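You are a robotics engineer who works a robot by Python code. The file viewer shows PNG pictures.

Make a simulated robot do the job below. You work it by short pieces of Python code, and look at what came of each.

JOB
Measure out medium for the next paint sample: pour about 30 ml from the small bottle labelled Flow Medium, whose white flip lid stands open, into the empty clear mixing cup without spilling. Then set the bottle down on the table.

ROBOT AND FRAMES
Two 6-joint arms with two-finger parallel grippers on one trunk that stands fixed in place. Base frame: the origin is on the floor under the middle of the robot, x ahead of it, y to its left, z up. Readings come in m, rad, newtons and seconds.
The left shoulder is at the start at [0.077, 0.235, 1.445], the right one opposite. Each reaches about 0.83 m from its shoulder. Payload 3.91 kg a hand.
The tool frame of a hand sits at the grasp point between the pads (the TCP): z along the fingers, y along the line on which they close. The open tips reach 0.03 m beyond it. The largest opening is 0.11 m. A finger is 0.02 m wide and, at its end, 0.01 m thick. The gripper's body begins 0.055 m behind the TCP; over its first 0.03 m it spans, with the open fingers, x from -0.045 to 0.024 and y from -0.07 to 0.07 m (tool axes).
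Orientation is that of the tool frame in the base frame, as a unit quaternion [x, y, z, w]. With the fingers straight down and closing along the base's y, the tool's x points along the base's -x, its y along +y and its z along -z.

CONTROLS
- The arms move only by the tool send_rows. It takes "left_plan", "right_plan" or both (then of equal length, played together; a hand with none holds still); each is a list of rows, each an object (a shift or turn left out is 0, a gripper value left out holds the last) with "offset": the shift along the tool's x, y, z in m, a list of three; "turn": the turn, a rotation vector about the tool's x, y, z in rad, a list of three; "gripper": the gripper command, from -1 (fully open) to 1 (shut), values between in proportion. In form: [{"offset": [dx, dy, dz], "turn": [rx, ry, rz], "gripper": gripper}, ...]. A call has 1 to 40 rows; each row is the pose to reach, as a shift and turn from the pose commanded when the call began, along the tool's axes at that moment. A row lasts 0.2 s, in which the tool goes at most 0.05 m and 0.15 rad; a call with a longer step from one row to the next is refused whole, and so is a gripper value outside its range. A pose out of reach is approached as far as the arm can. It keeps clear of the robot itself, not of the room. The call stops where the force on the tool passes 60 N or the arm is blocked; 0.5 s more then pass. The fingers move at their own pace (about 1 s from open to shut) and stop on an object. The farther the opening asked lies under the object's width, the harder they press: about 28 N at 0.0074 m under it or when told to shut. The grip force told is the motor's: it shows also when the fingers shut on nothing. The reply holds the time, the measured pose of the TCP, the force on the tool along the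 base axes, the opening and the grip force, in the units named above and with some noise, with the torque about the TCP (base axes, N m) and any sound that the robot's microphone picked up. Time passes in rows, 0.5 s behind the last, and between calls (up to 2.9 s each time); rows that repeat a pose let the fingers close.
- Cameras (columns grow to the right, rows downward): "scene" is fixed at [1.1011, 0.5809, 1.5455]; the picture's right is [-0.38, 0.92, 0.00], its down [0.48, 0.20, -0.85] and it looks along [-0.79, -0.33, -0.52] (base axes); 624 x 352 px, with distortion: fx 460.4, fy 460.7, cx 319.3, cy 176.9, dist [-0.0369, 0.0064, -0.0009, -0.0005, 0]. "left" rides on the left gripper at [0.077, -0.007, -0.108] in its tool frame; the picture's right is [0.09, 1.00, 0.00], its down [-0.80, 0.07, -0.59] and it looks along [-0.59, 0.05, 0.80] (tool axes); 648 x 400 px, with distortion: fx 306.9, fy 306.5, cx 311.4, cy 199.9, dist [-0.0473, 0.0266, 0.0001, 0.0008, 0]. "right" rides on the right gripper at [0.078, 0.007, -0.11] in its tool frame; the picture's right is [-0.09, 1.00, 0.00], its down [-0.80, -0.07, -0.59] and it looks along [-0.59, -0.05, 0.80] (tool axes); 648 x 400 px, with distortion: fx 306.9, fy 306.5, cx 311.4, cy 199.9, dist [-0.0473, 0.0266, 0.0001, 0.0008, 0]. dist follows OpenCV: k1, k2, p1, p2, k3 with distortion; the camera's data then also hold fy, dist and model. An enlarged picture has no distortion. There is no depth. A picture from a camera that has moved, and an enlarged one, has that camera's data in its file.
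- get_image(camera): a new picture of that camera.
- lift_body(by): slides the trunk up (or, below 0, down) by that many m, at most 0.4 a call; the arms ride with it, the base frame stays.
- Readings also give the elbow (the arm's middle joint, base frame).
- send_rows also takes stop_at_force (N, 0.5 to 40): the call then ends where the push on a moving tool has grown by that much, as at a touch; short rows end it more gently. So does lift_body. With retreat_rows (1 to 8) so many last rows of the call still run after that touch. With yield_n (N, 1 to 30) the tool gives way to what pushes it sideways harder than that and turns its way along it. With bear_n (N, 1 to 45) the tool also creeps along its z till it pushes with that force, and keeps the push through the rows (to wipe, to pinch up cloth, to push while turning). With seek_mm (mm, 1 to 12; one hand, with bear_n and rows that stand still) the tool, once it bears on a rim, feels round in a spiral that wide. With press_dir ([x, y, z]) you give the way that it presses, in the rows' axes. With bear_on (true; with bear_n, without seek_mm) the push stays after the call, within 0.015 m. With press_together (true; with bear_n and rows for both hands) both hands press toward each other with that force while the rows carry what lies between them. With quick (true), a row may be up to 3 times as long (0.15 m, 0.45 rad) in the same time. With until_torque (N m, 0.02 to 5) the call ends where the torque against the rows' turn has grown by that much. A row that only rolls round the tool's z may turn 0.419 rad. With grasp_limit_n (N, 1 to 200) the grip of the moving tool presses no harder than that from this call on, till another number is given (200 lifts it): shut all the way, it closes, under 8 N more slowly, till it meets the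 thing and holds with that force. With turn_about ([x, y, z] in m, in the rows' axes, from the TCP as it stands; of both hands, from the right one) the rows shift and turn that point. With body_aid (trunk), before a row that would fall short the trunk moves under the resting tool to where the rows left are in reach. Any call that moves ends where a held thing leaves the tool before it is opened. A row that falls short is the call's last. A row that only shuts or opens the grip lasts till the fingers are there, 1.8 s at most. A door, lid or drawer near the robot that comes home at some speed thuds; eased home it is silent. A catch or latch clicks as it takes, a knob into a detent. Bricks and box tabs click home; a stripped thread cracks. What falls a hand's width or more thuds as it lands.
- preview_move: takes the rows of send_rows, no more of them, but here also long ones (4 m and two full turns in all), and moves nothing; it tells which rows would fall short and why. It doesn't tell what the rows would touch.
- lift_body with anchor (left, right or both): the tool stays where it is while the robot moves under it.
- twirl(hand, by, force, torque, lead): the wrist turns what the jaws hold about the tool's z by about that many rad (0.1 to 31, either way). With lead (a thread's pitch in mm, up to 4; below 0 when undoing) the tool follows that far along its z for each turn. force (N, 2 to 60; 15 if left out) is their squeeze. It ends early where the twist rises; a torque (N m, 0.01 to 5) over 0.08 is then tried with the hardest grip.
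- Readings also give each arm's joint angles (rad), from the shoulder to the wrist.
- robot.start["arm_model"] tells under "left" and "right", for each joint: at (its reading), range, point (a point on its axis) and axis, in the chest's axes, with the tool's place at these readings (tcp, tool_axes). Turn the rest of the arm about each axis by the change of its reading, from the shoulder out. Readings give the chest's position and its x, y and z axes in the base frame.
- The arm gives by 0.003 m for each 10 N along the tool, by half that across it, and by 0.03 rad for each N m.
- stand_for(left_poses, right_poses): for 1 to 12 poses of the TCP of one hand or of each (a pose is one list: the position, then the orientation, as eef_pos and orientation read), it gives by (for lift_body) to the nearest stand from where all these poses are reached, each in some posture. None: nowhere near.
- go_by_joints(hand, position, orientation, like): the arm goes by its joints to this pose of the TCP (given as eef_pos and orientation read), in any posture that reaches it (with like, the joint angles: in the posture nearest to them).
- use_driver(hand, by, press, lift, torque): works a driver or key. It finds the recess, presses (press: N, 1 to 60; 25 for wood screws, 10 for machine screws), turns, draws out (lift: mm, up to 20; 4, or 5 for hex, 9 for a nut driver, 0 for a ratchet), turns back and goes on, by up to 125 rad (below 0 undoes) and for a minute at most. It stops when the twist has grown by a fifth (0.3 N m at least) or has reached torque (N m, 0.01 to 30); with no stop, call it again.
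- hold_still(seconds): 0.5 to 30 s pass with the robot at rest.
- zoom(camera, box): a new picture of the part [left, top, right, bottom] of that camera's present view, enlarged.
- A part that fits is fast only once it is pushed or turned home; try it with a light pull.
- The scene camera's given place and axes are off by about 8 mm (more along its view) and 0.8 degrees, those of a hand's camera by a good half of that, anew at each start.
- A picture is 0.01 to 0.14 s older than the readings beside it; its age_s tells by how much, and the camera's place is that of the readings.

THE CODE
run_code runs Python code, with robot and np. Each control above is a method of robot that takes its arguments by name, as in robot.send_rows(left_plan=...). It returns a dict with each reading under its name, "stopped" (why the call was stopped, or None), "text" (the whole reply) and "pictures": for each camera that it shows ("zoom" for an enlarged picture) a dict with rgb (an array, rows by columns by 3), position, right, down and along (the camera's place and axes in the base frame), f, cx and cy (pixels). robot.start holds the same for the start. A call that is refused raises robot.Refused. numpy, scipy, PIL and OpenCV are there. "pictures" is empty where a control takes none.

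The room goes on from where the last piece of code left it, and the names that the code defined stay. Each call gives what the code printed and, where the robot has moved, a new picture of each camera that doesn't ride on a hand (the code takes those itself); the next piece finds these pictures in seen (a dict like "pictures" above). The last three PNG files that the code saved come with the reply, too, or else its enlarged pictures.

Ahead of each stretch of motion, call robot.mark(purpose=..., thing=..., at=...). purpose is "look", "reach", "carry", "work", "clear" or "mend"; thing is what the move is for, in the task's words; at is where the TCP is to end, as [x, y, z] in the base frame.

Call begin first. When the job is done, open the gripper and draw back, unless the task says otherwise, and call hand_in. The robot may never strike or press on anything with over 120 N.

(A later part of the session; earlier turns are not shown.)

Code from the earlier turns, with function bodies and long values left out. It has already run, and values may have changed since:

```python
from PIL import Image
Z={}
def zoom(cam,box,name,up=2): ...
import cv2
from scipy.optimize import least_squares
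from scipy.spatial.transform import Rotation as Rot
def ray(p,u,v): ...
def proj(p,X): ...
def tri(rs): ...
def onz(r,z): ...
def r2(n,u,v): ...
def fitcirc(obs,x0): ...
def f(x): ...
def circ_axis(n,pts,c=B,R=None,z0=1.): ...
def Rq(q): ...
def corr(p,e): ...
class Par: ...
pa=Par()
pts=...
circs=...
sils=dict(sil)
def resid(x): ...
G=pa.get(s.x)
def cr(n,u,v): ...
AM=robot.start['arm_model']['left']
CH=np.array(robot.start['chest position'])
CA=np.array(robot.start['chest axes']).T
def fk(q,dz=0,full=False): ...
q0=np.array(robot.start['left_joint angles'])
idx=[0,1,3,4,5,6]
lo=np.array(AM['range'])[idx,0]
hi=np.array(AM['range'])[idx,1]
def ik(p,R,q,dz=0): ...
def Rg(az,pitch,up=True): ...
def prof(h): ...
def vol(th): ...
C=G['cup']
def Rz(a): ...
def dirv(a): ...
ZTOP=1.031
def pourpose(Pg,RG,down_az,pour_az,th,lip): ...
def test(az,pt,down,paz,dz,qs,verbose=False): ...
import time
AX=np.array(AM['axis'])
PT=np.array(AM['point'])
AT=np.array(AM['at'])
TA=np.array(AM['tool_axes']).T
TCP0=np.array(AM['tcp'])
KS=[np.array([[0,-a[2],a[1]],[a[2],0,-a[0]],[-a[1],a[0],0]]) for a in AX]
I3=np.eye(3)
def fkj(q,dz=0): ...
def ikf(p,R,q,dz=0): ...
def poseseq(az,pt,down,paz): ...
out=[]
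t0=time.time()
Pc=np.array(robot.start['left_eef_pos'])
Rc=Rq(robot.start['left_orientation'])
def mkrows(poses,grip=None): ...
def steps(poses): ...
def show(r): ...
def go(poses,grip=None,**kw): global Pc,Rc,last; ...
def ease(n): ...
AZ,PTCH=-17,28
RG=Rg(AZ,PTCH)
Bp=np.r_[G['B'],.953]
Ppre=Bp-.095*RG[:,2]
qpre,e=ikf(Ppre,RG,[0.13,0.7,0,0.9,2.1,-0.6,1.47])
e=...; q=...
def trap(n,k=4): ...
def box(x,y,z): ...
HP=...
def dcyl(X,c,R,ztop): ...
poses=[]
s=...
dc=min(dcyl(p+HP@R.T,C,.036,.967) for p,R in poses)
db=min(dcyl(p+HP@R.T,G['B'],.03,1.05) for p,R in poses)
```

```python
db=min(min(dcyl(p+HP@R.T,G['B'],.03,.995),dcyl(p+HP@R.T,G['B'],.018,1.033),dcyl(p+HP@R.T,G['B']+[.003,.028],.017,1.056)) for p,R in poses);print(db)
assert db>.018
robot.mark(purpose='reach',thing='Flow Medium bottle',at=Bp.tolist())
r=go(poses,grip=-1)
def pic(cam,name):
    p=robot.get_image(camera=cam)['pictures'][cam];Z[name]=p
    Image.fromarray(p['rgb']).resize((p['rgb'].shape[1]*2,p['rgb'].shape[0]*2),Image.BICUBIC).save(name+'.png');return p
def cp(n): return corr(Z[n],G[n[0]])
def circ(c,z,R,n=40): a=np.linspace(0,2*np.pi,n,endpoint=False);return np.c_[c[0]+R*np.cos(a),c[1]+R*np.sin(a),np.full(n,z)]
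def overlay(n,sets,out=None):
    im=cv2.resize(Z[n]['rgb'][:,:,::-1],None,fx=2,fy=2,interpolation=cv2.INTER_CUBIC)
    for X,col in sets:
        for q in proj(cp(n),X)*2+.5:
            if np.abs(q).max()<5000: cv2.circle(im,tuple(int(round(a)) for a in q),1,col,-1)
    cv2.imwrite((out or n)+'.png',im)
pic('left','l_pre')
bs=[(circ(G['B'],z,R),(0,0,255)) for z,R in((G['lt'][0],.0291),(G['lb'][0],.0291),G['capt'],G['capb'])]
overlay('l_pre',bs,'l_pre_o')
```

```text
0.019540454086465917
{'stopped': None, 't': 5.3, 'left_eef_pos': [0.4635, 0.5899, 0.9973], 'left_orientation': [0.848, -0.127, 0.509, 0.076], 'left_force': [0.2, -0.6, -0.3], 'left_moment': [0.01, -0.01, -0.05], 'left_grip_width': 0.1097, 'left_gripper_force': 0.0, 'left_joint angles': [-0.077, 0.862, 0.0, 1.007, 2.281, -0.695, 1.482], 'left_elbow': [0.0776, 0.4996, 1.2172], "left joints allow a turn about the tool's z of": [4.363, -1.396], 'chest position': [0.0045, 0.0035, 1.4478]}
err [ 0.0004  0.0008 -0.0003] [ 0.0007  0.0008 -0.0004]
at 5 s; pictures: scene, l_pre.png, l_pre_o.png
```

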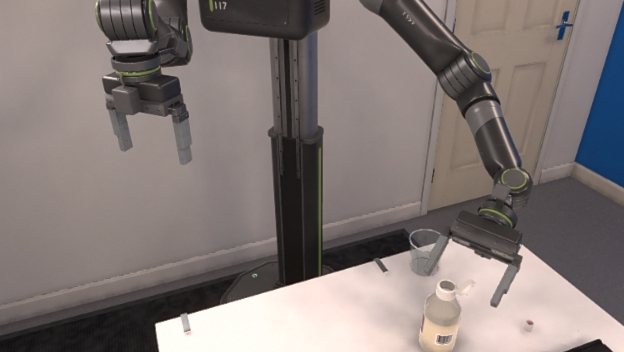

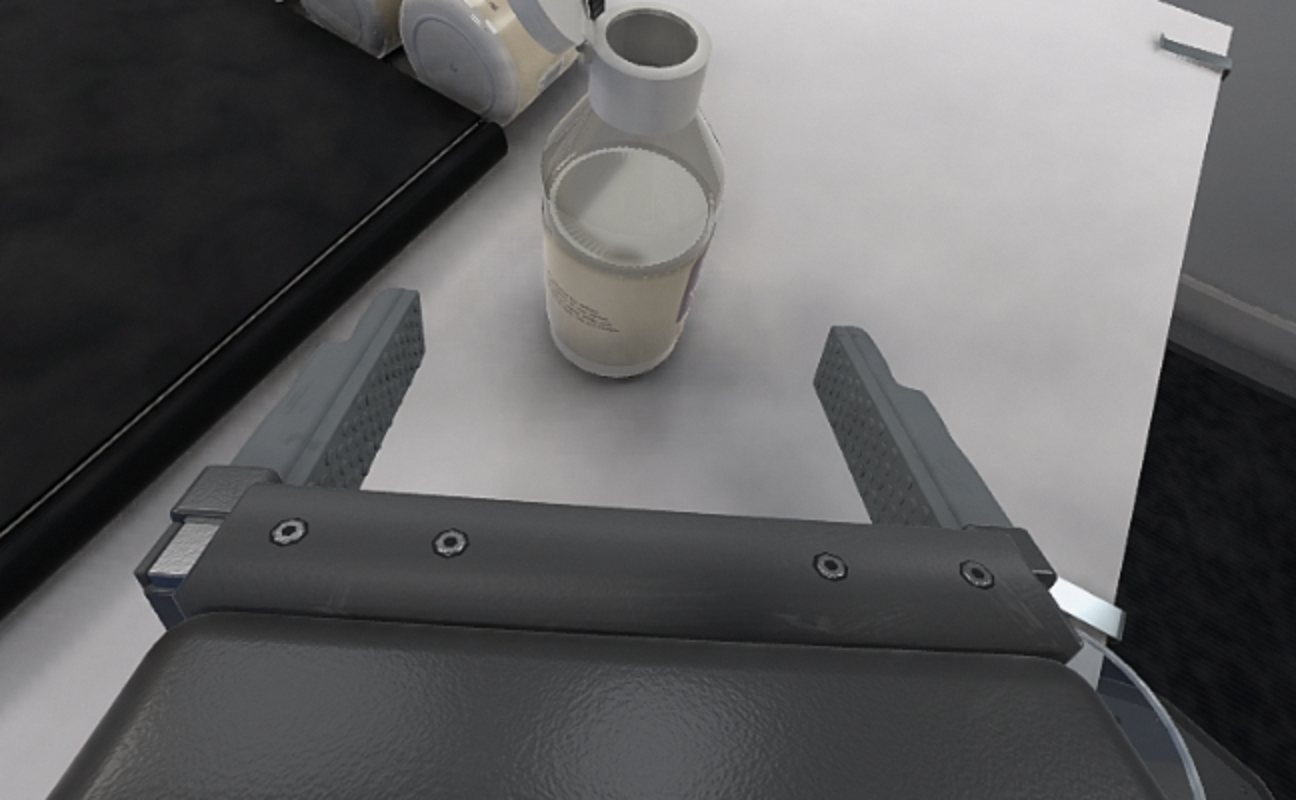

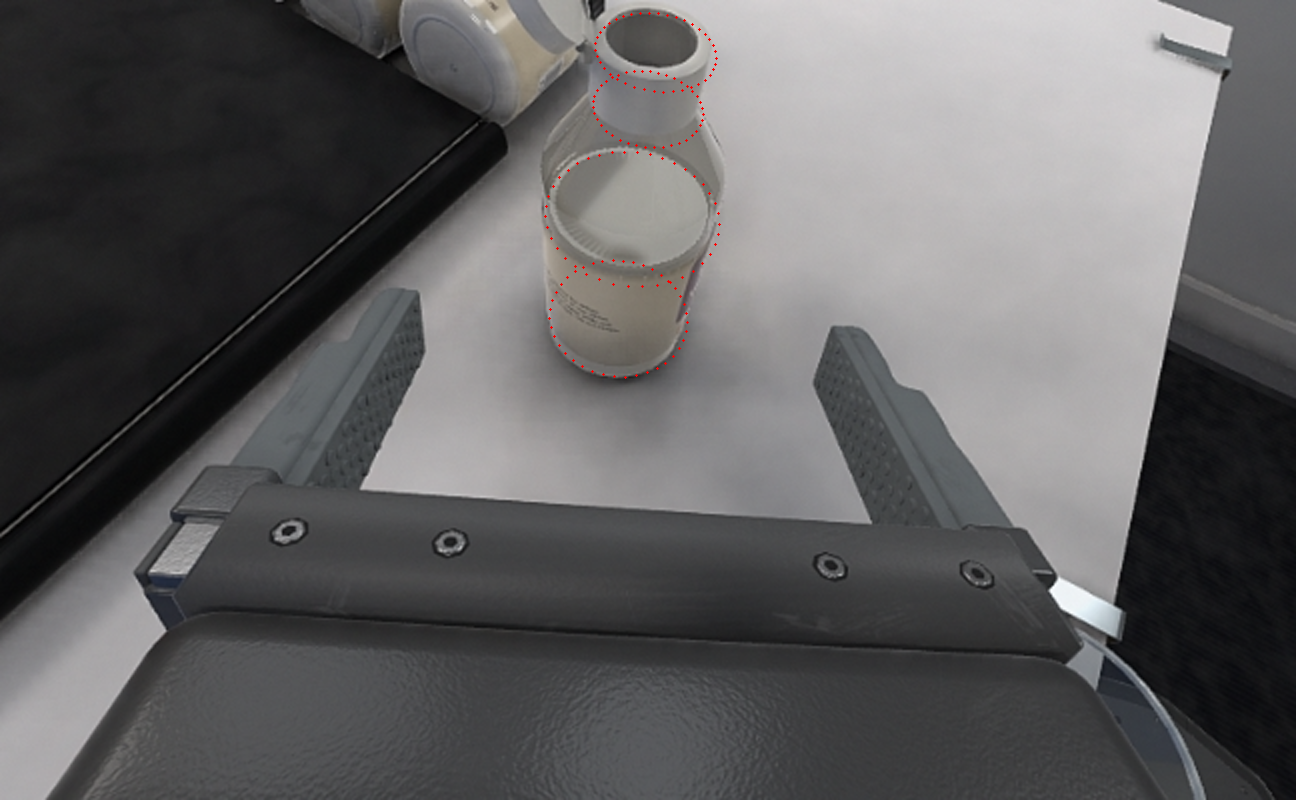

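```python
zoom('left',[230,0,390,100],'l_p1')
zoom('left',[230,90,390,195],'l_p2')
zoom('left',[540,0,640,60],'l_p3')
```

```text
l_p1 (398, 648, 3) {'f': 1182.3, 'cx': 330.0, 'cy': 785.0}
l_p2 (398, 648, 3) {'f': 1150.9, 'cx': 329.5, 'cy': 416.2}
l_p3 (398, 648, 3) {'f': 1964.0, 'cx': -1485.0, 'cy': 1306.2}
at 5 s; pictures: l_p1.png, l_p2.png, l_p3.png
```

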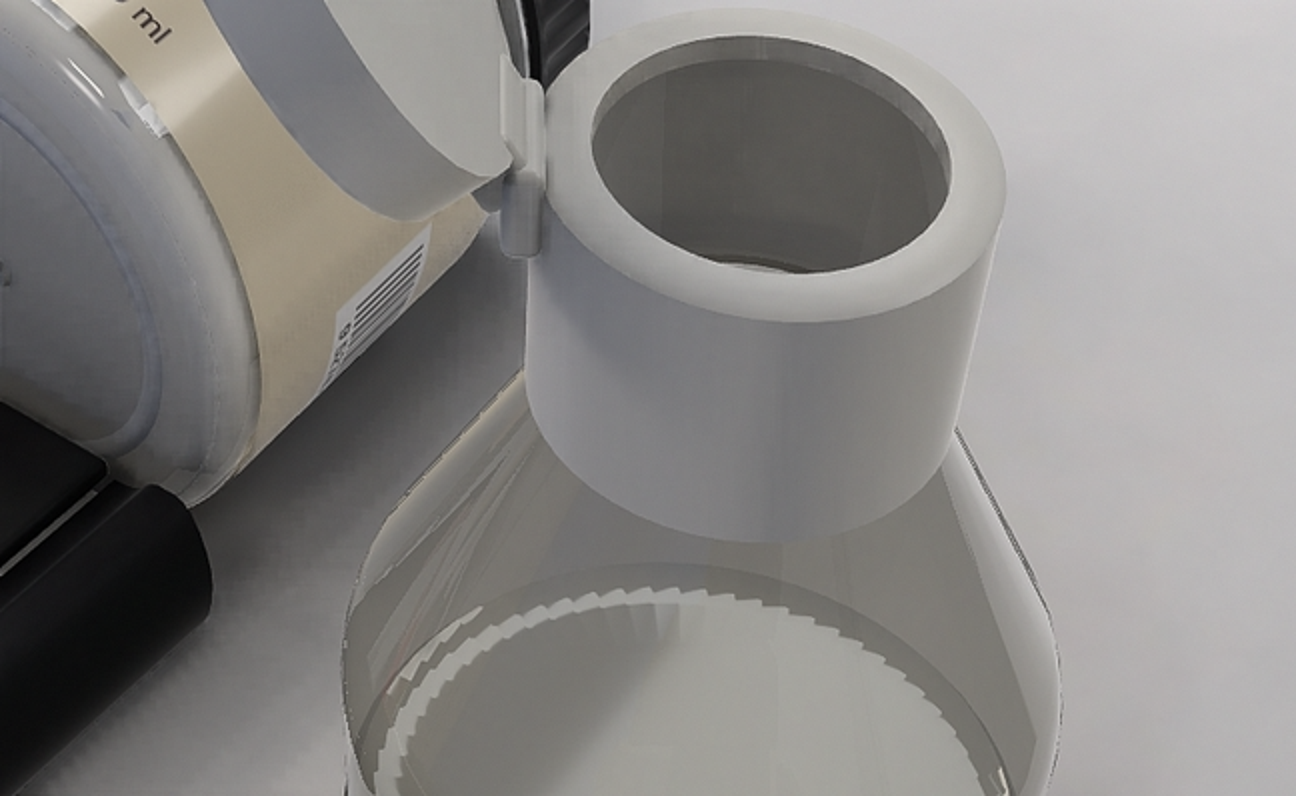

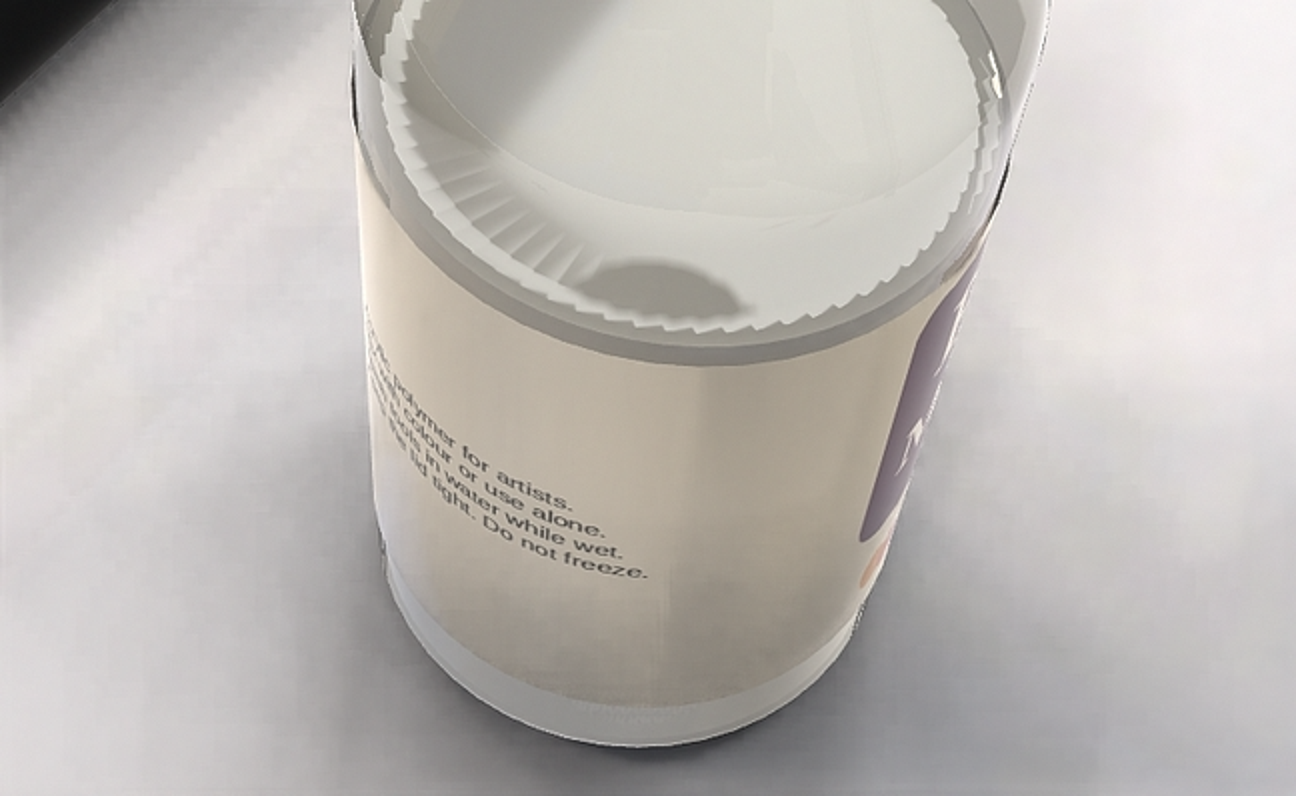

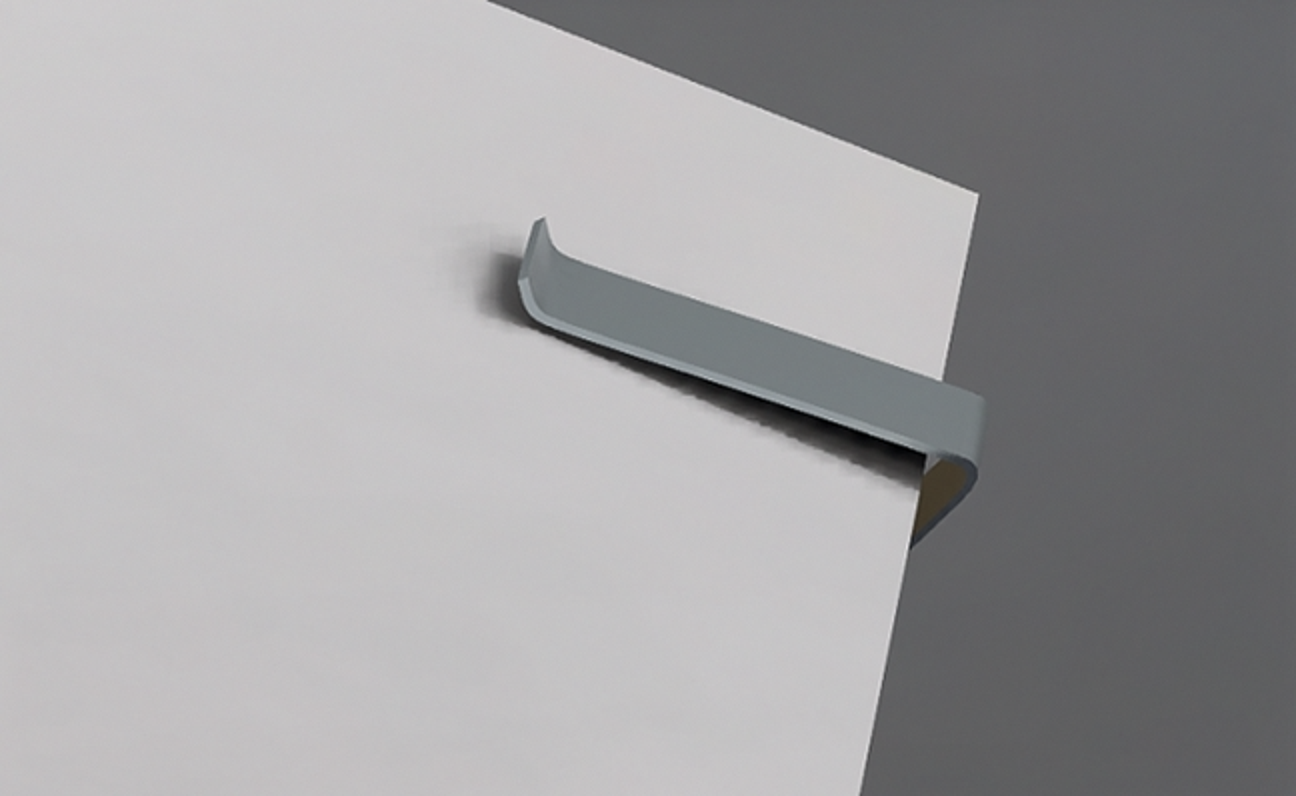

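```python
pts['corner'][1].append(('l_p3',978,194));pts['c2a'][1].append(('l_p3',542,219));pts['c2b'][1].append(('l_p3',524,279))
circs+= [('B','capi','l_p1',[(592,145),(635,68),(750,35),(870,62),(935,118),(952,170),(910,243),(790,274),(680,252),(612,198)]),
('B','capb','l_p1',[(531,410),(590,482),(690,533),(780,542),(880,518),(945,460)]),
('B','lt','l_p2',[(385,215),(470,296),(580,349),(710,366),(830,349),(930,295)]),
('B','lb','l_p2',[(420,620),(520,682),(640,705),(760,686),(825,647)]),
('B','bz','l_p2',[(420,648),(520,722),(640,747),(760,722),(830,665)]),
('B','liq','l_p2',[(400,195),(480,278),(590,329),(710,346),(830,328),(930,272)]),
('B','liq','l_p1',[(420,650),(540,584),(680,563),(820,588),(940,662),(1005,760)])]
sils['l_p2']=[(353,120),(364,330),(376,520),(1003,195),(935,385),(870,580)]
s=least_squares(resid,s.x if hasattr(s,'x') and len(s.x)==len(pa.x) else np.array(pa.x),x_scale=.01)
G=pa.get(s.x);sd=pa.get(np.sqrt(np.diag(np.linalg.inv(s.jac.T@s.jac))));XS=s.x.copy()
print(np.sqrt(np.mean(s.fun**2)),np.abs(s.fun).max())
for k in G: print(k,G[k],sd[k])
h=tri([cr('l_p1',520,122),cr('s_top',715,375)]);print(h,np.degrees(np.arctan2(*(h[0][:2]-G['B'])[::-1])))
# shoulder profile from the silhouette: smallest distance of the rays from the axis at each height
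silp=[('l_p1',q) for q in[(524,370),(460,435),(400,503),(365,565),(345,630),(342,700),(958,430),(1000,510),(1040,585),(1060,660),(1060,730)]]
for z in np.arange(.98,1.02,.003): print(round(z,3),round(min(np.hypot(*(onz(cr(n,*q),z)[:2]-G['B'])) for n,q in silp),4))
```

```text
0.5375611579646942 2.728169141463732
s [0.0004 0.0071 0.0003 0.0117 0.0011 0.005 ] [0.0016 0.0016 0.0009 0.0021 0.0018 0.0008]
l [-0.0016 -0.0049 -0.0122 -0.0037  0.0032 -0.0046] [0.0003 0.0005 0.0007 0.0015 0.0009 0.0015]
r [ 0.0025  0.0082 -0.0024 -0.      0.0017 -0.0012] [0.0005 0.0006 0.0009 0.002  0.0026 0.0025]
zt [0.8988] [0.0007]
fing [0.0097 0.0557 0.0294] [0.0001 0.0002 0.0006]
hclip [0.0033] [0.0004]
speck [0.4081 0.5995 0.8989] [0.0005 0.0003 0.0007]
speck2 [0.4249 0.7945 0.8989] [0.0006 0.0005 0.0007]
c1a [0.4102 0.4364 0.9021] [0.0005 0.0003 0.0007]
c1b [0.4022 0.4446 0.902 ] [0.0005 0.0003 0.0007]
c2a [0.6891 0.1556 0.9021] [0.0006 0.0007 0.0007]
c2b [0.6808 0.1638 0.9021] [0.0005 0.0007 0.0007]
corner [0.6904 0.0936 0.8987] [0.0007 0.0008 0.0007]
scap [0.4522 0.7103 0.914 ] [0.0006 0.0004 0.0007]
book [0.4598 0.8273 0.9184] [0.0008 0.0006 0.0009]
cup [0.3595 0.5069] [0.0004 0.0002]
rim [0.9682 0.0353] [0.0007 0.0001]
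ring [0.9004 0.0278] [0.0008 0.0001]
B [0.5448 0.565 ] [0.0004 0.0002]
Rb [0.0291] [0.0001]
lt [0.9734] [0.0006]
lb [0.9123] [0.0006]
capb [1.0157 0.0152] [0.0006 0.0003]
capt [1.0325 0.0151] [0.0006 0.0002]
capi [1.0328 0.0116] [0.0005 0.0001]
liq [0.975  0.0283] [0.0005 0.0001]
sh [0.9905 0.0273] [0.0008 0.0004]
bz [0.9036] [0.0007]
(array([0.5486, 0.5805, 1.0335]), [np.float64(0.0001937560147119934), np.float64(0.00019375601471205263)]) 76.45934587075546
0.98 0.0297
0.983 0.0292
0.986 0.029
0.989 0.0289
0.992 0.0281
0.995 0.0267
0.998 0.0248
1.001 0.0228
1.004 0.0212
1.007 0.0188
1.01 0.0169
1.013 0.0157
1.016 0.0153
1.019 0.0158
at 5 s; pictures: none, as the robot has not moved
```

```python
Bp=np.r_[G['B'],.955];C=G['cup'];ZTOP=1.0327;zt=G['zt'][0]
poses=[(Pc+(Bp-Pc)*s,RG) for s in trap(8,3)]
r=go(poses,grip=np.linspace(-1,-.5,8))
r=go([(Bp,RG)]*4,grip=1,grasp_limit_n=18)
print(r['text'])
pic('left','l_g');zoom('scene',[390,262,500,352],'s_g')
bs=[(circ(G['B'],z,R),(0,0,255)) for z,R in((G['lt'][0],.0291),(G['lb'][0],.0291),G['capi'],G['capb'])]
overlay('l_g',bs);overlay('s_g',bs)
```

```text
{'stopped': None, 't': 8.0, 'left_eef_pos': [0.5434, 0.5661, 0.956], 'left_orientation': [0.847, -0.128, 0.511, 0.078], 'left_force': [0.3, -0.2, 0.3], 'left_moment': [0.01, 0.01, 0.01], 'left_grip_width': 0.0819, 'left_gripper_force': 0.0, 'left_joint angles': [0.255, 0.709, 0.0, 0.588, 2.164, -0.792, 1.333], 'left_elbow': [0.183, 0.4576, 1.1933], "left joints allow a turn about the tool's z of": [4.363, -1.571], 'chest position': [0.0051, 0.0032, 1.4478]}
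err [-0.0014  0.0011  0.001 ] [-0.0024 -0.0032 -0.0041]
{'stopped': None, 't': 10.2, 'left_eef_pos': [0.5427, 0.565, 0.9559], 'left_orientation': [0.848, -0.127, 0.508, 0.075], 'left_force': [-0.5, -0.1, -0.1], 'left_mean force': [-0.02, 0.23, 0.34], 'left_moment': [-0.01, 0.09, -0.03], 'left_grip_width': 0.0575, 'left_gripper_force': 17.0, 'left_joint angles': [0.248, 0.707, 0.0, 0.602, 2.161, -0.778, 1.342], 'left_elbow': [0.1814, 0.4556, 1.1932], "left joints allow a turn about the tool's z of": [4.363, -1.571], 'chest position': [0.0051, 0.0038, 1.4469]}
err [-0.0021  0.      0.0009] [0.0026 0.0023 0.0005]
t: 10.2
left_eef_pos: [0.5427, 0.565, 0.9559]
left_orientation: [0.848, -0.127, 0.508, 0.075]
left_force: [-0.5, -0.1, -0.1]
left_mean force: [-0.02, 0.23, 0.34]
left_moment: [-0.01, 0.09, -0.03]
left_grip_width: 0.0575
left_gripper_force: 17.0
left_joint angles: [0.248, 0.707, 0.0, 0.602, 2.161, -0.778, 1.342]
left_elbow: [0.1814, 0.4556, 1.1932]
right_eef_pos: [0.5943, 0.0846, 1.2201]
right_orientation: [0.0, 1.0, -0.002, -0.001]
right_force: [0.5, 0.5, 0.0]
right_mean force: [0.12, 0.08, 0.03]
right_moment: [0.04, 0.0, -0.01]
right_grip_width: 0.1097
right_gripper_force: 0.0
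right_joint angles: [1.119, -0.382, 0.0, 0.956, -0.056, -2.016, 0.538]
right_elbow: [0.3587, -0.0581, 1.304]
left joints allow a turn about the tool's z of: [4.363, -1.571]
trunk travel left (down, up): [-0.94, 0.0]
chest position: [0.0051, 0.0038, 1.4469]
chest axes: [[1.0, 0.0, -0.0038], [-0.0001, 1.0, -0.0026], [0.0038, 0.0026, 1.0]]
s_g (350, 624, 3) {'f': 1754.2, 'cx': -171.6, 'cy': -325.1}
at 10 s; pictures: scene, l_g.png, s_g.png
```

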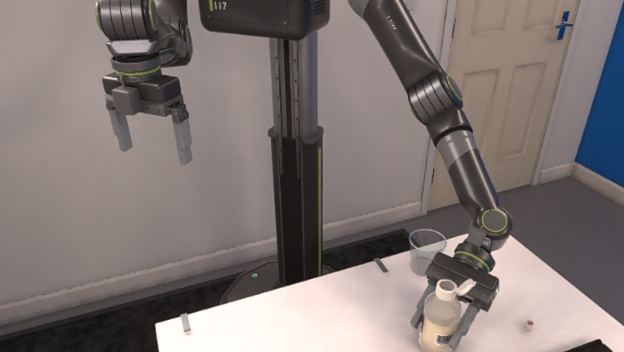

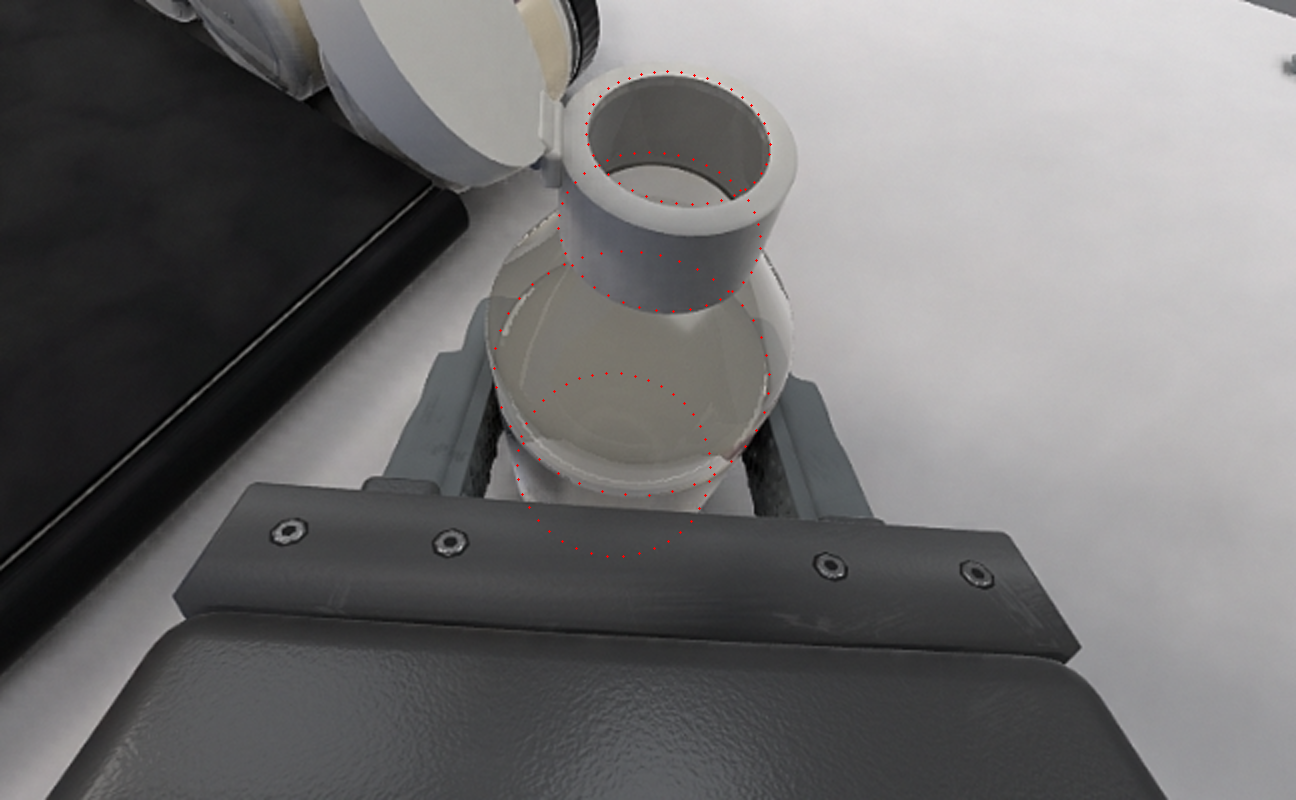

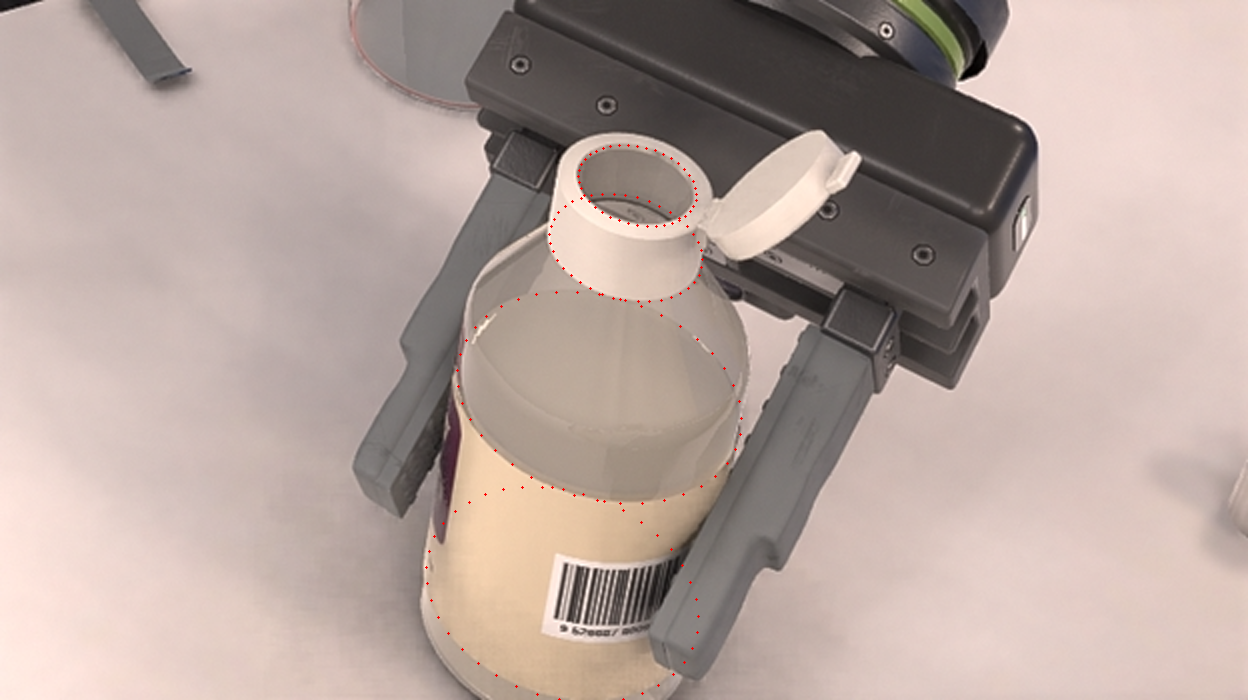

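```python
Pg=np.array(last['left_eef_pos']);RGm=Rq(last['left_orientation'])
DOWN,PAZ=-82,-133
def outer(z): return np.interp(z,[zt,.989,.992,1.013,ZTOP],[.0291,.0291,.0281,.0152,.0152])
BP=(np.vstack([circ(G['B'],z,outer(z),24) for z in np.linspace(zt,ZTOP,45)])-Pg)@RGm
HP=np.array(box((-.01,.01),(.029,.045),(-.055,.03))+box((-.01,.01),(-.045,-.029),(-.055,.03))+box((-.03,.03),(-.07,.07),(-.11,-.055))+box((-.05,-.03),(-.025,.025),(-.11,-.055))+box((-.05,.05),(-.05,.05),(-.24,-.11))+box((.03,.095),(-.03,.02),(-.13,-.09)))
lip0=np.r_[G['B'],ZTOP]+.015*dirv(DOWN)
def lipat(th): return np.r_[C,np.interp(th,[45,60,72,80],[1.03,1.006,.994,.991])]-.008*dirv(PAZ)
def pp(th): return pourpose(Pg,RGm,DOWN,PAZ,th,lipat(th))
def sm(x): x=np.clip(x,0,1);return x*x*(3-2*x)
def carry(s,thend=62):
    pe,Re=pp(thend)
    th=thend*np.clip((s-.3)/.7,0,1)**1.3;h=sm((s-.08)/.92)
    _,R=pourpose(Pg,RGm,DOWN,DOWN+(PAZ-DOWN)*sm((s-.1)/.7),th,lip0)
    p=Bp+(pe-Bp)*h;p[2]=Bp[2]+.05*sm(s/.3)+(pe[2]-Bp[2]-.05)*sm((s-.55)/.45)
    return p,R
poses=[carry(s) for s in trap(24,3)]
q=np.array(last['left_joint angles'])
for p,R in poses+[pp(t) for t in(66,70,74,78,82,86,92)]:
    q,e=ikf(p,R,q);b=p+BP@R.T;h=p+HP@R.T
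    print(np.round(q,2),p,'bottle-cup %.3f hand-cup %.3f bottle-table %.3f hand-table %.3f'%(dcyl(b,C,.036,.969),dcyl(h,C,.036,.969),b[:,2].min()-zt,h[:,2].min()-zt))
print(steps(poses))
print(robot.preview_move(left_plan=mkrows(poses+[pp(t) for t in(70,78,86,92)]))['text'])
p,R=pp(78)
zoom('scene',[380,195,500,290],'s_v')
overlay('s_v',[(p+BP@R.T,(0,0,255)),(p+HP@R.T,(255,0,0)),(circ(C,.913,.028),(0,255,0))])
lc=cp('l_g');lc2=dict(lc);Rw=R@RGm.T;lc2['position']=p+Rw@(lc['position']-Pg)
for k in('right','down','along'): lc2[k]=Rw@lc[k]
print(lc2['position'],proj(lc2,circ(C,.913,.028,8)),proj(lc2,circ(C,.968,.035,8)))
```

```text
[ 0.29  0.71  0.    0.54  2.16 -0.8   1.32] [0.5448 0.565  0.9554] bottle-cup 0.131 hand-cup 0.027 bottle-table -0.001 hand-table 0.033
[ 0.28  0.71  0.    0.56  2.15 -0.8   1.34] [0.5448 0.565  0.9581] bottle-cup 0.131 hand-cup 0.028 bottle-table 0.002 hand-table 0.036
[ 0.25  0.72  0.    0.63  2.13 -0.78  1.39] [0.5448 0.565  0.966 ] bottle-cup 0.131 hand-cup 0.031 bottle-table 0.010 hand-table 0.044
[ 0.22  0.74  0.    0.7   2.11 -0.76  1.45] [0.5434 0.565  0.9766] bottle-cup 0.130 hand-cup 0.038 bottle-table 0.021 hand-table 0.055
[ 0.2   0.76  0.    0.75  2.09 -0.78  1.49] [0.5404 0.5651 0.9878] bottle-cup 0.127 hand-cup 0.044 bottle-table 0.032 hand-table 0.066
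[ 0.19  0.78  0.    0.78  2.09 -0.82  1.5 ] [0.5359 0.5653 0.9976] bottle-cup 0.123 hand-cup 0.051 bottle-table 0.042 hand-table 0.076
[ 0.19  0.8   0.    0.76  2.1  -0.89  1.47] [0.5301 0.5655 1.0038] bottle-cup 0.117 hand-cup 0.058 bottle-table 0.048 hand-table 0.082
[ 0.21  0.81  0.    0.71  2.1  -0.97  1.41] [0.5232 0.5657 1.005 ] bottle-cup 0.111 hand-cup 0.055 bottle-table 0.049 hand-table 0.083
[ 0.22  0.83  0.    0.68  2.08 -1.05  1.34] [0.5153 0.5659 1.005 ] bottle-cup 0.104 hand-cup 0.051 bottle-table 0.048 hand-table 0.081
[ 0.23  0.84  0.    0.65  2.06 -1.11  1.26] [0.5067 0.5662 1.005 ] bottle-cup 0.097 hand-cup 0.046 bottle-table 0.047 hand-table 0.078
[ 0.24  0.85  0.    0.63  2.03 -1.17  1.18] [0.4976 0.5665 1.005 ] bottle-cup 0.090 hand-cup 0.044 bottle-table 0.045 hand-table 0.076
[ 0.24  0.86  0.    0.63  2.01 -1.22  1.09] [0.4882 0.5667 1.005 ] bottle-cup 0.082 hand-cup 0.044 bottle-table 0.044 hand-table 0.073
[ 0.23  0.87  0.    0.63  1.99 -1.25  1.01] [0.4785 0.567  1.005 ] bottle-cup 0.075 hand-cup 0.045 bottle-table 0.043 hand-table 0.070
[ 0.21  0.88  0.    0.65  1.98 -1.27  0.92] [0.4689 0.5673 1.0045] bottle-cup 0.067 hand-cup 0.048 bottle-table 0.042 hand-table 0.067
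[ 0.19  0.88  0.    0.68  1.97 -1.28  0.83] [0.4595 0.5676 1.0027] bottle-cup 0.059 hand-cup 0.043 bottle-table 0.040 hand-table 0.063
[ 0.15  0.89  0.    0.71  1.98 -1.27  0.75] [0.4505 0.5679 1.0001] bottle-cup 0.051 hand-cup 0.033 bottle-table 0.037 hand-table 0.057
[ 0.11  0.9   0.    0.76  1.99 -1.23  0.67] [0.4421 0.5682 0.9969] bottle-cup 0.043 hand-cup 0.026 bottle-table 0.034 hand-table 0.052
[ 0.06  0.9   0.    0.81  2.02 -1.18  0.6 ] [0.4345 0.5684 0.9934] bottle-cup 0.034 hand-cup 0.021 bottle-table 0.031 hand-table 0.046
[ 0.01  0.9   0.    0.87  2.05 -1.11  0.53] [0.4278 0.5686 0.9899] bottle-cup 0.027 hand-cup 0.019 bottle-table 0.029 hand-table 0.041
[-0.05  0.9   0.    0.93  2.09 -1.03  0.46] [0.4223 0.5688 0.9866] bottle-cup 0.019 hand-cup 0.018 bottle-table 0.027 hand-table 0.036
[-0.09  0.9   0.    0.98  2.12 -0.95  0.37] [0.4181 0.5689 0.9839] bottle-cup 0.013 hand-cup 0.018 bottle-table 0.027 hand-table 0.032
[-0.12  0.89  0.    1.01  2.16 -0.88  0.28] [0.4155 0.569  0.9821] bottle-cup 0.008 hand-cup 0.020 bottle-table 0.028 hand-table 0.029
[-0.14  0.89  0.    1.04  2.19 -0.84  0.21] [0.4146 0.569  0.9815] bottle-cup 0.006 hand-cup 0.021 bottle-table 0.029 hand-table 0.028
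[-0.15  0.88  0.    1.05  2.2  -0.82  0.18] [0.4145 0.569  0.9815] bottle-cup 0.005 hand-cup 0.022 bottle-table 0.030 hand-table 0.028
[-0.17  0.88  0.    1.07  2.24 -0.77  0.1 ] [0.4155 0.57   0.9827] bottle-cup 0.005 hand-cup 0.024 bottle-table 0.034 hand-table 0.029
[-0.18  0.87  0.    1.08  2.29 -0.73  0.01] [0.4162 0.5708 0.9841] bottle-cup 0.006 hand-cup 0.024 bottle-table 0.038 hand-table 0.030
[-0.2   0.87  0.    1.11  2.34 -0.69 -0.09] [0.4166 0.5713 0.9868] bottle-cup 0.006 hand-cup 0.025 bottle-table 0.044 hand-table 0.034
[-0.22  0.87  0.    1.13  2.39 -0.65 -0.19] [0.4168 0.5714 0.9907] bottle-cup 0.008 hand-cup 0.026 bottle-table 0.052 hand-table 0.038
[-0.24  0.86  0.    1.15  2.46 -0.61 -0.29] [0.4167 0.5714 0.9955] bottle-cup 0.010 hand-cup 0.026 bottle-table 0.060 hand-table 0.042
[-0.26  0.86  0.    1.18  2.53 -0.58 -0.41] [0.4164 0.571  1.0009] bottle-cup 0.012 hand-cup 0.027 bottle-table 0.069 hand-table 0.048
[-0.28  0.86  0.    1.21  2.66 -0.55 -0.6 ] [0.4154 0.5699 1.009 ] bottle-cup 0.016 hand-cup 0.029 bottle-table 0.080 hand-table 0.056
(np.float64(0.01163594388781595), 0.10515997901787334)
every row is in reach
s_v (350, 624, 3) {'f': 1679.2, 'cx': -131.3, 'cy': -66.1}
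[0.2968 0.5181 1.051 ] [[498.1684  42.1663]
 [509.7165  91.0193]
 [557.8674 113.5804]
 [636.7867  89.9122]
 [715.106    5.7484]
 [703.8302 -79.3638]
 [605.012  -74.6811]
 [527.7294 -19.0381]] [[ 386.6743   44.395 ]
 [ 403.8162  114.7596]
 [ 458.5239  153.5571]
 [ 553.4544  128.6905]
 [ 658.2035  -11.8023]
 [ 638.5239 -180.8713]
 [ 494.3351 -148.1072]
 [ 410.2524  -46.7385]]
at 10 s; pictures: scene, s_v.png
```

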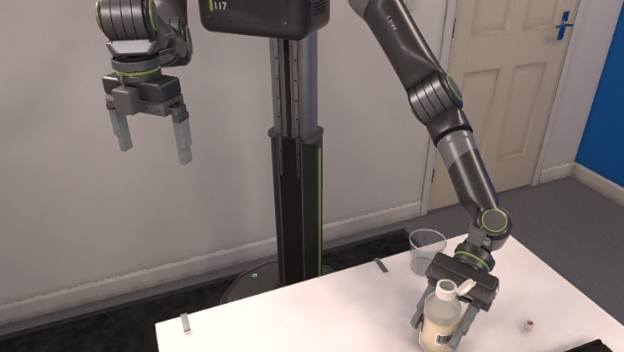

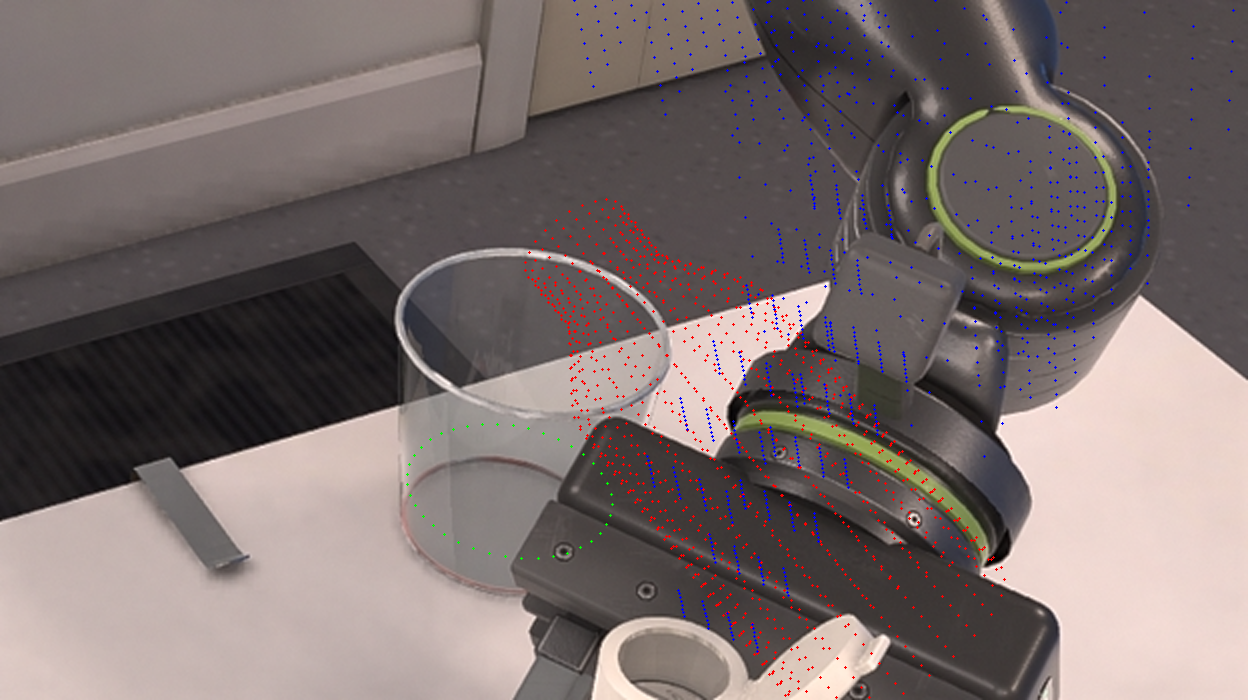

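```python
def lipat(th): return np.r_[C,np.interp(th,[45,60,72,80],[1.038,1.013,1.000,.995])]-.008*dirv(PAZ)
poses=[carry(s,64) for s in trap(24,3)]
print(min(dcyl(p+BP@R.T,C,.036,.969) for p,R in poses),steps(poses))
robot.mark(purpose='carry',thing='Flow Medium bottle',at=poses[-1][0].tolist())
r=go(poses);TH=64
r=robot.hold_still(seconds=2);show(r)
def held(r,X):
    return np.array(r['left_eef_pos'])+((X-Pg)@RGm)@Rq(r['left_orientation']).T
pic('left','l_a');zoom('scene',[390,200,490,285],'s_a')
sets=[(held(r,X),c) for X,c in bs]+[(circ(C,*G['rim']),(0,255,0))]
overlay('l_a',sets);overlay('s_a',sets)
zoom('scene',[402,248,450,280],'s_0')
```

```text
0.009927829494277717 (np.float64(0.011633002008756497), 0.10643484084925724)
{'stopped': None, 't': 15.4, 'left_eef_pos': [0.4144, 0.5682, 0.988], 'left_orientation': [-0.561, 0.676, -0.432, 0.205], 'left_force': [-0.3, 0.5, -2.5], 'left_moment': [-0.03, 0.0, 0.0], 'left_grip_width': 0.0575, 'left_gripper_force': 16.8, 'left_joint angles': [-0.197, 0.897, 0.0, 1.115, 2.232, -0.766, 0.161], 'left_elbow': [0.0416, 0.5067, 1.23], "left joints allow a turn about the tool's z of": [3.142, -2.793], 'chest position': [0.0046, 0.0034, 1.4475]}
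err [-0.0006 -0.0014 -0.0007] [-0.0006  0.0031  0.0006]
{'stopped': None, 't': 17.4, 'left_eef_pos': [0.412, 0.5698, 0.9901], 'left_orientation': [-0.561, 0.675, -0.433, 0.205], 'left_force': [0.0, 0.2, -1.6], 'left_mean force': [-0.05, -0.09, -2.28], 'left_moment': [-0.03, 0.02, -0.01], 'left_grip_width': 0.0575, 'left_gripper_force': 16.5, 'left_joint angles': [-0.201, 0.899, 0.0, 1.117, 2.236, -0.766, 0.159], 'left_elbow': [0.0428, 0.5073, 1.2293], 'chest position': [0.0045, 0.0034, 1.4475]}
s_a (350, 624, 3) {'f': 1879.2, 'cx': -183.8, 'cy': -94.5}
s_0 (350, 624, 3) {'f': 4972.5, 'cx': -845.9, 'cy': -769.3}
at 17 s; pictures: scene, l_a.png, s_a.png, s_0.png
```

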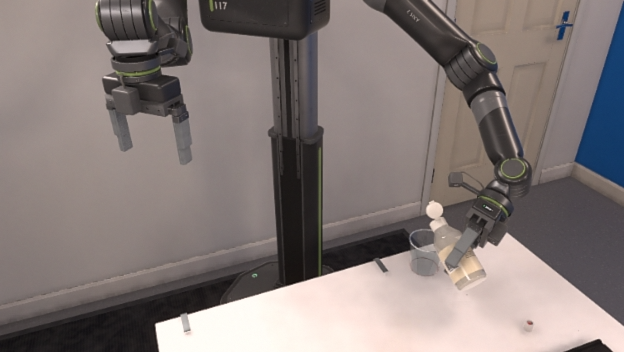

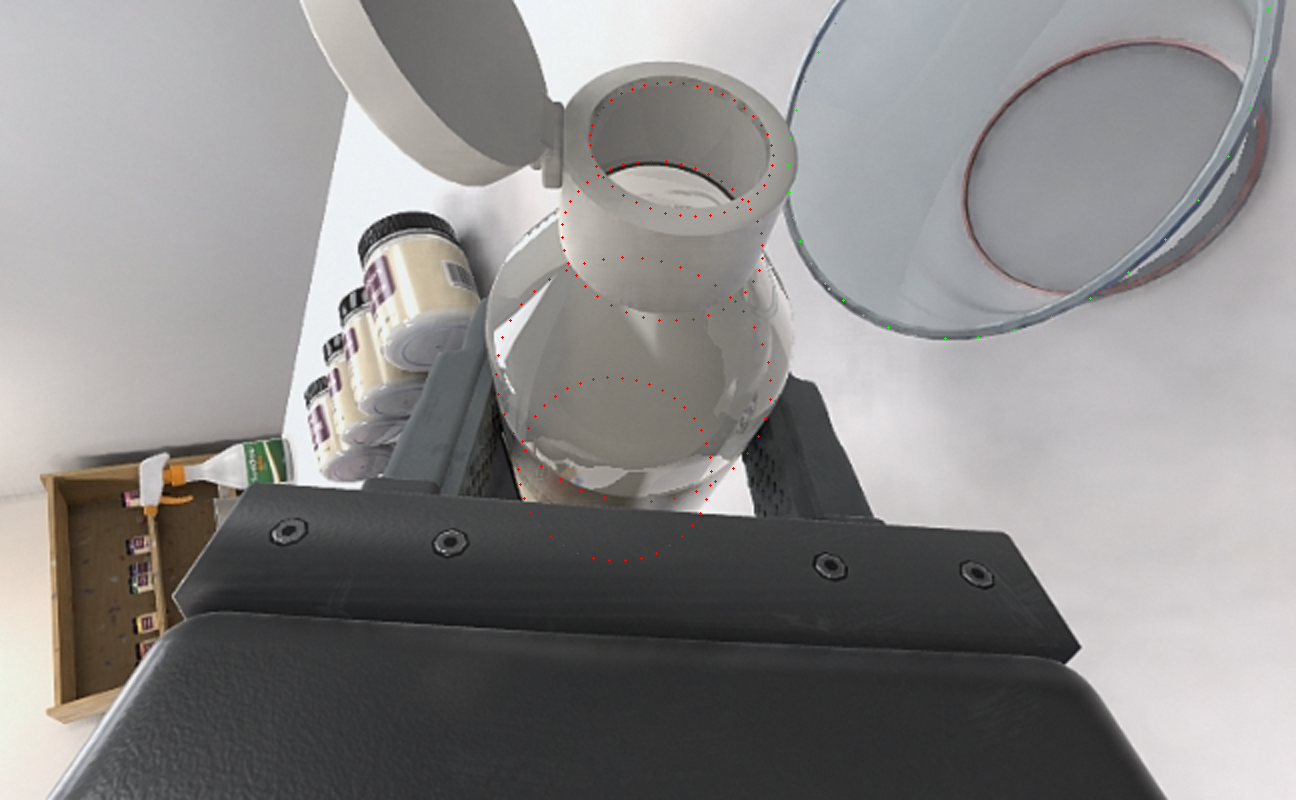

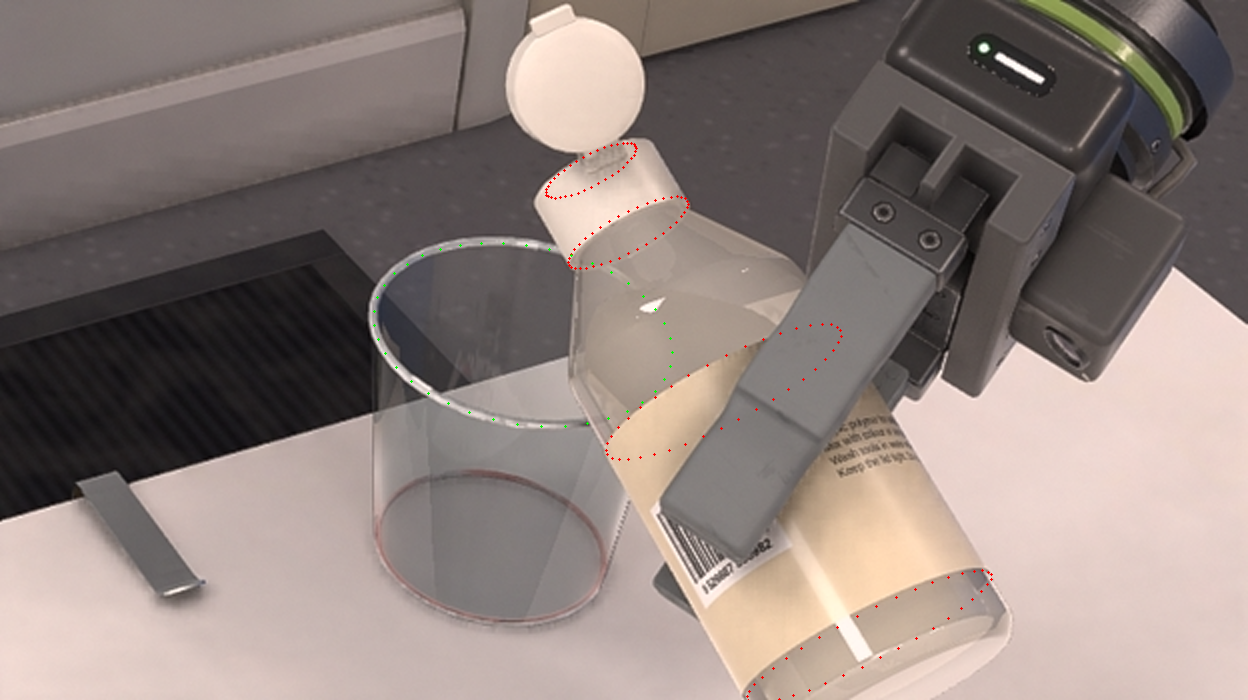

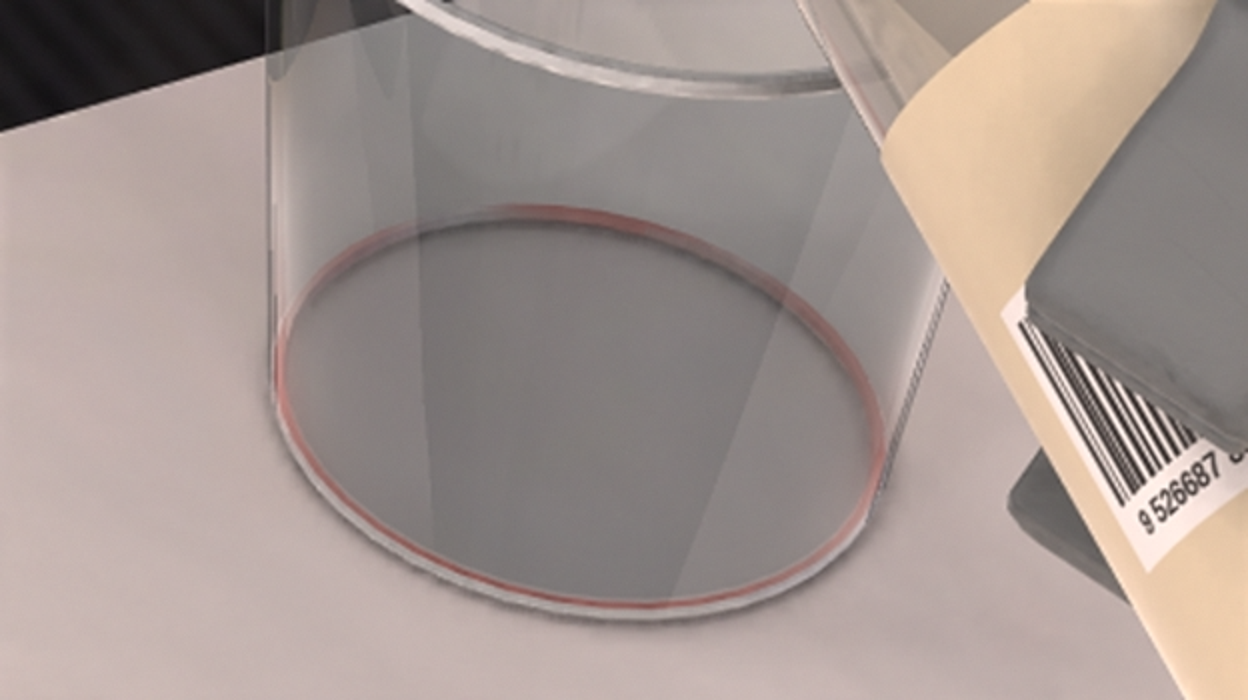

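```python
robot.mark(purpose='work',thing='pour about 30 ml of Flow Medium into the mixing cup',at=pp(79)[0].tolist())
def tilt(th,n,hold=0):
    global TH
    poses=[pp(TH+(th-TH)*s) for s in trap(n,2)]+[pp(th)]*hold
    r=go(poses);TH=th
    print('tilt',np.degrees(np.arccos((Rq(r['left_orientation'])@RGm.T)[2,2])));return r
def look(tag):
    pic('left','l_'+tag);zoom('scene',[390,200,490,285],'s_a'+tag);zoom('left',[270,0,648,200],'l_z'+tag)
tilt(72,7);look('72')
```

```text
{'stopped': None, 't': 19.1, 'left_eef_pos': [0.4148, 0.5712, 0.9924], 'left_orientation': [-0.527, 0.687, -0.423, 0.265], 'left_force': [-0.5, -0.2, -2.1], 'left_moment': [-0.02, 0.0, 0.02], 'left_grip_width': 0.0575, 'left_gripper_force': 16.9, 'left_joint angles': [-0.227, 0.887, 0.0, 1.148, 2.32, -0.681, -0.024], 'left_elbow': [0.0322, 0.5053, 1.2294], "left joints allow a turn about the tool's z of": [2.967, -2.967], 'chest position': [0.0044, 0.0033, 1.4475]}
err [-0.0016  0.0001  0.0016] [ 0.0004  0.0024 -0.0019]
tilt 71.92450181715425
s_a72 (350, 624, 3) {'f': 1879.2, 'cx': -183.8, 'cy': -94.5}
l_z72 (398, 648, 3) {'f': 518.0, 'cx': 71.1, 'cy': 356.8}
at 20 s; pictures: scene, l_72.png, s_a72.png, l_z72.png
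```

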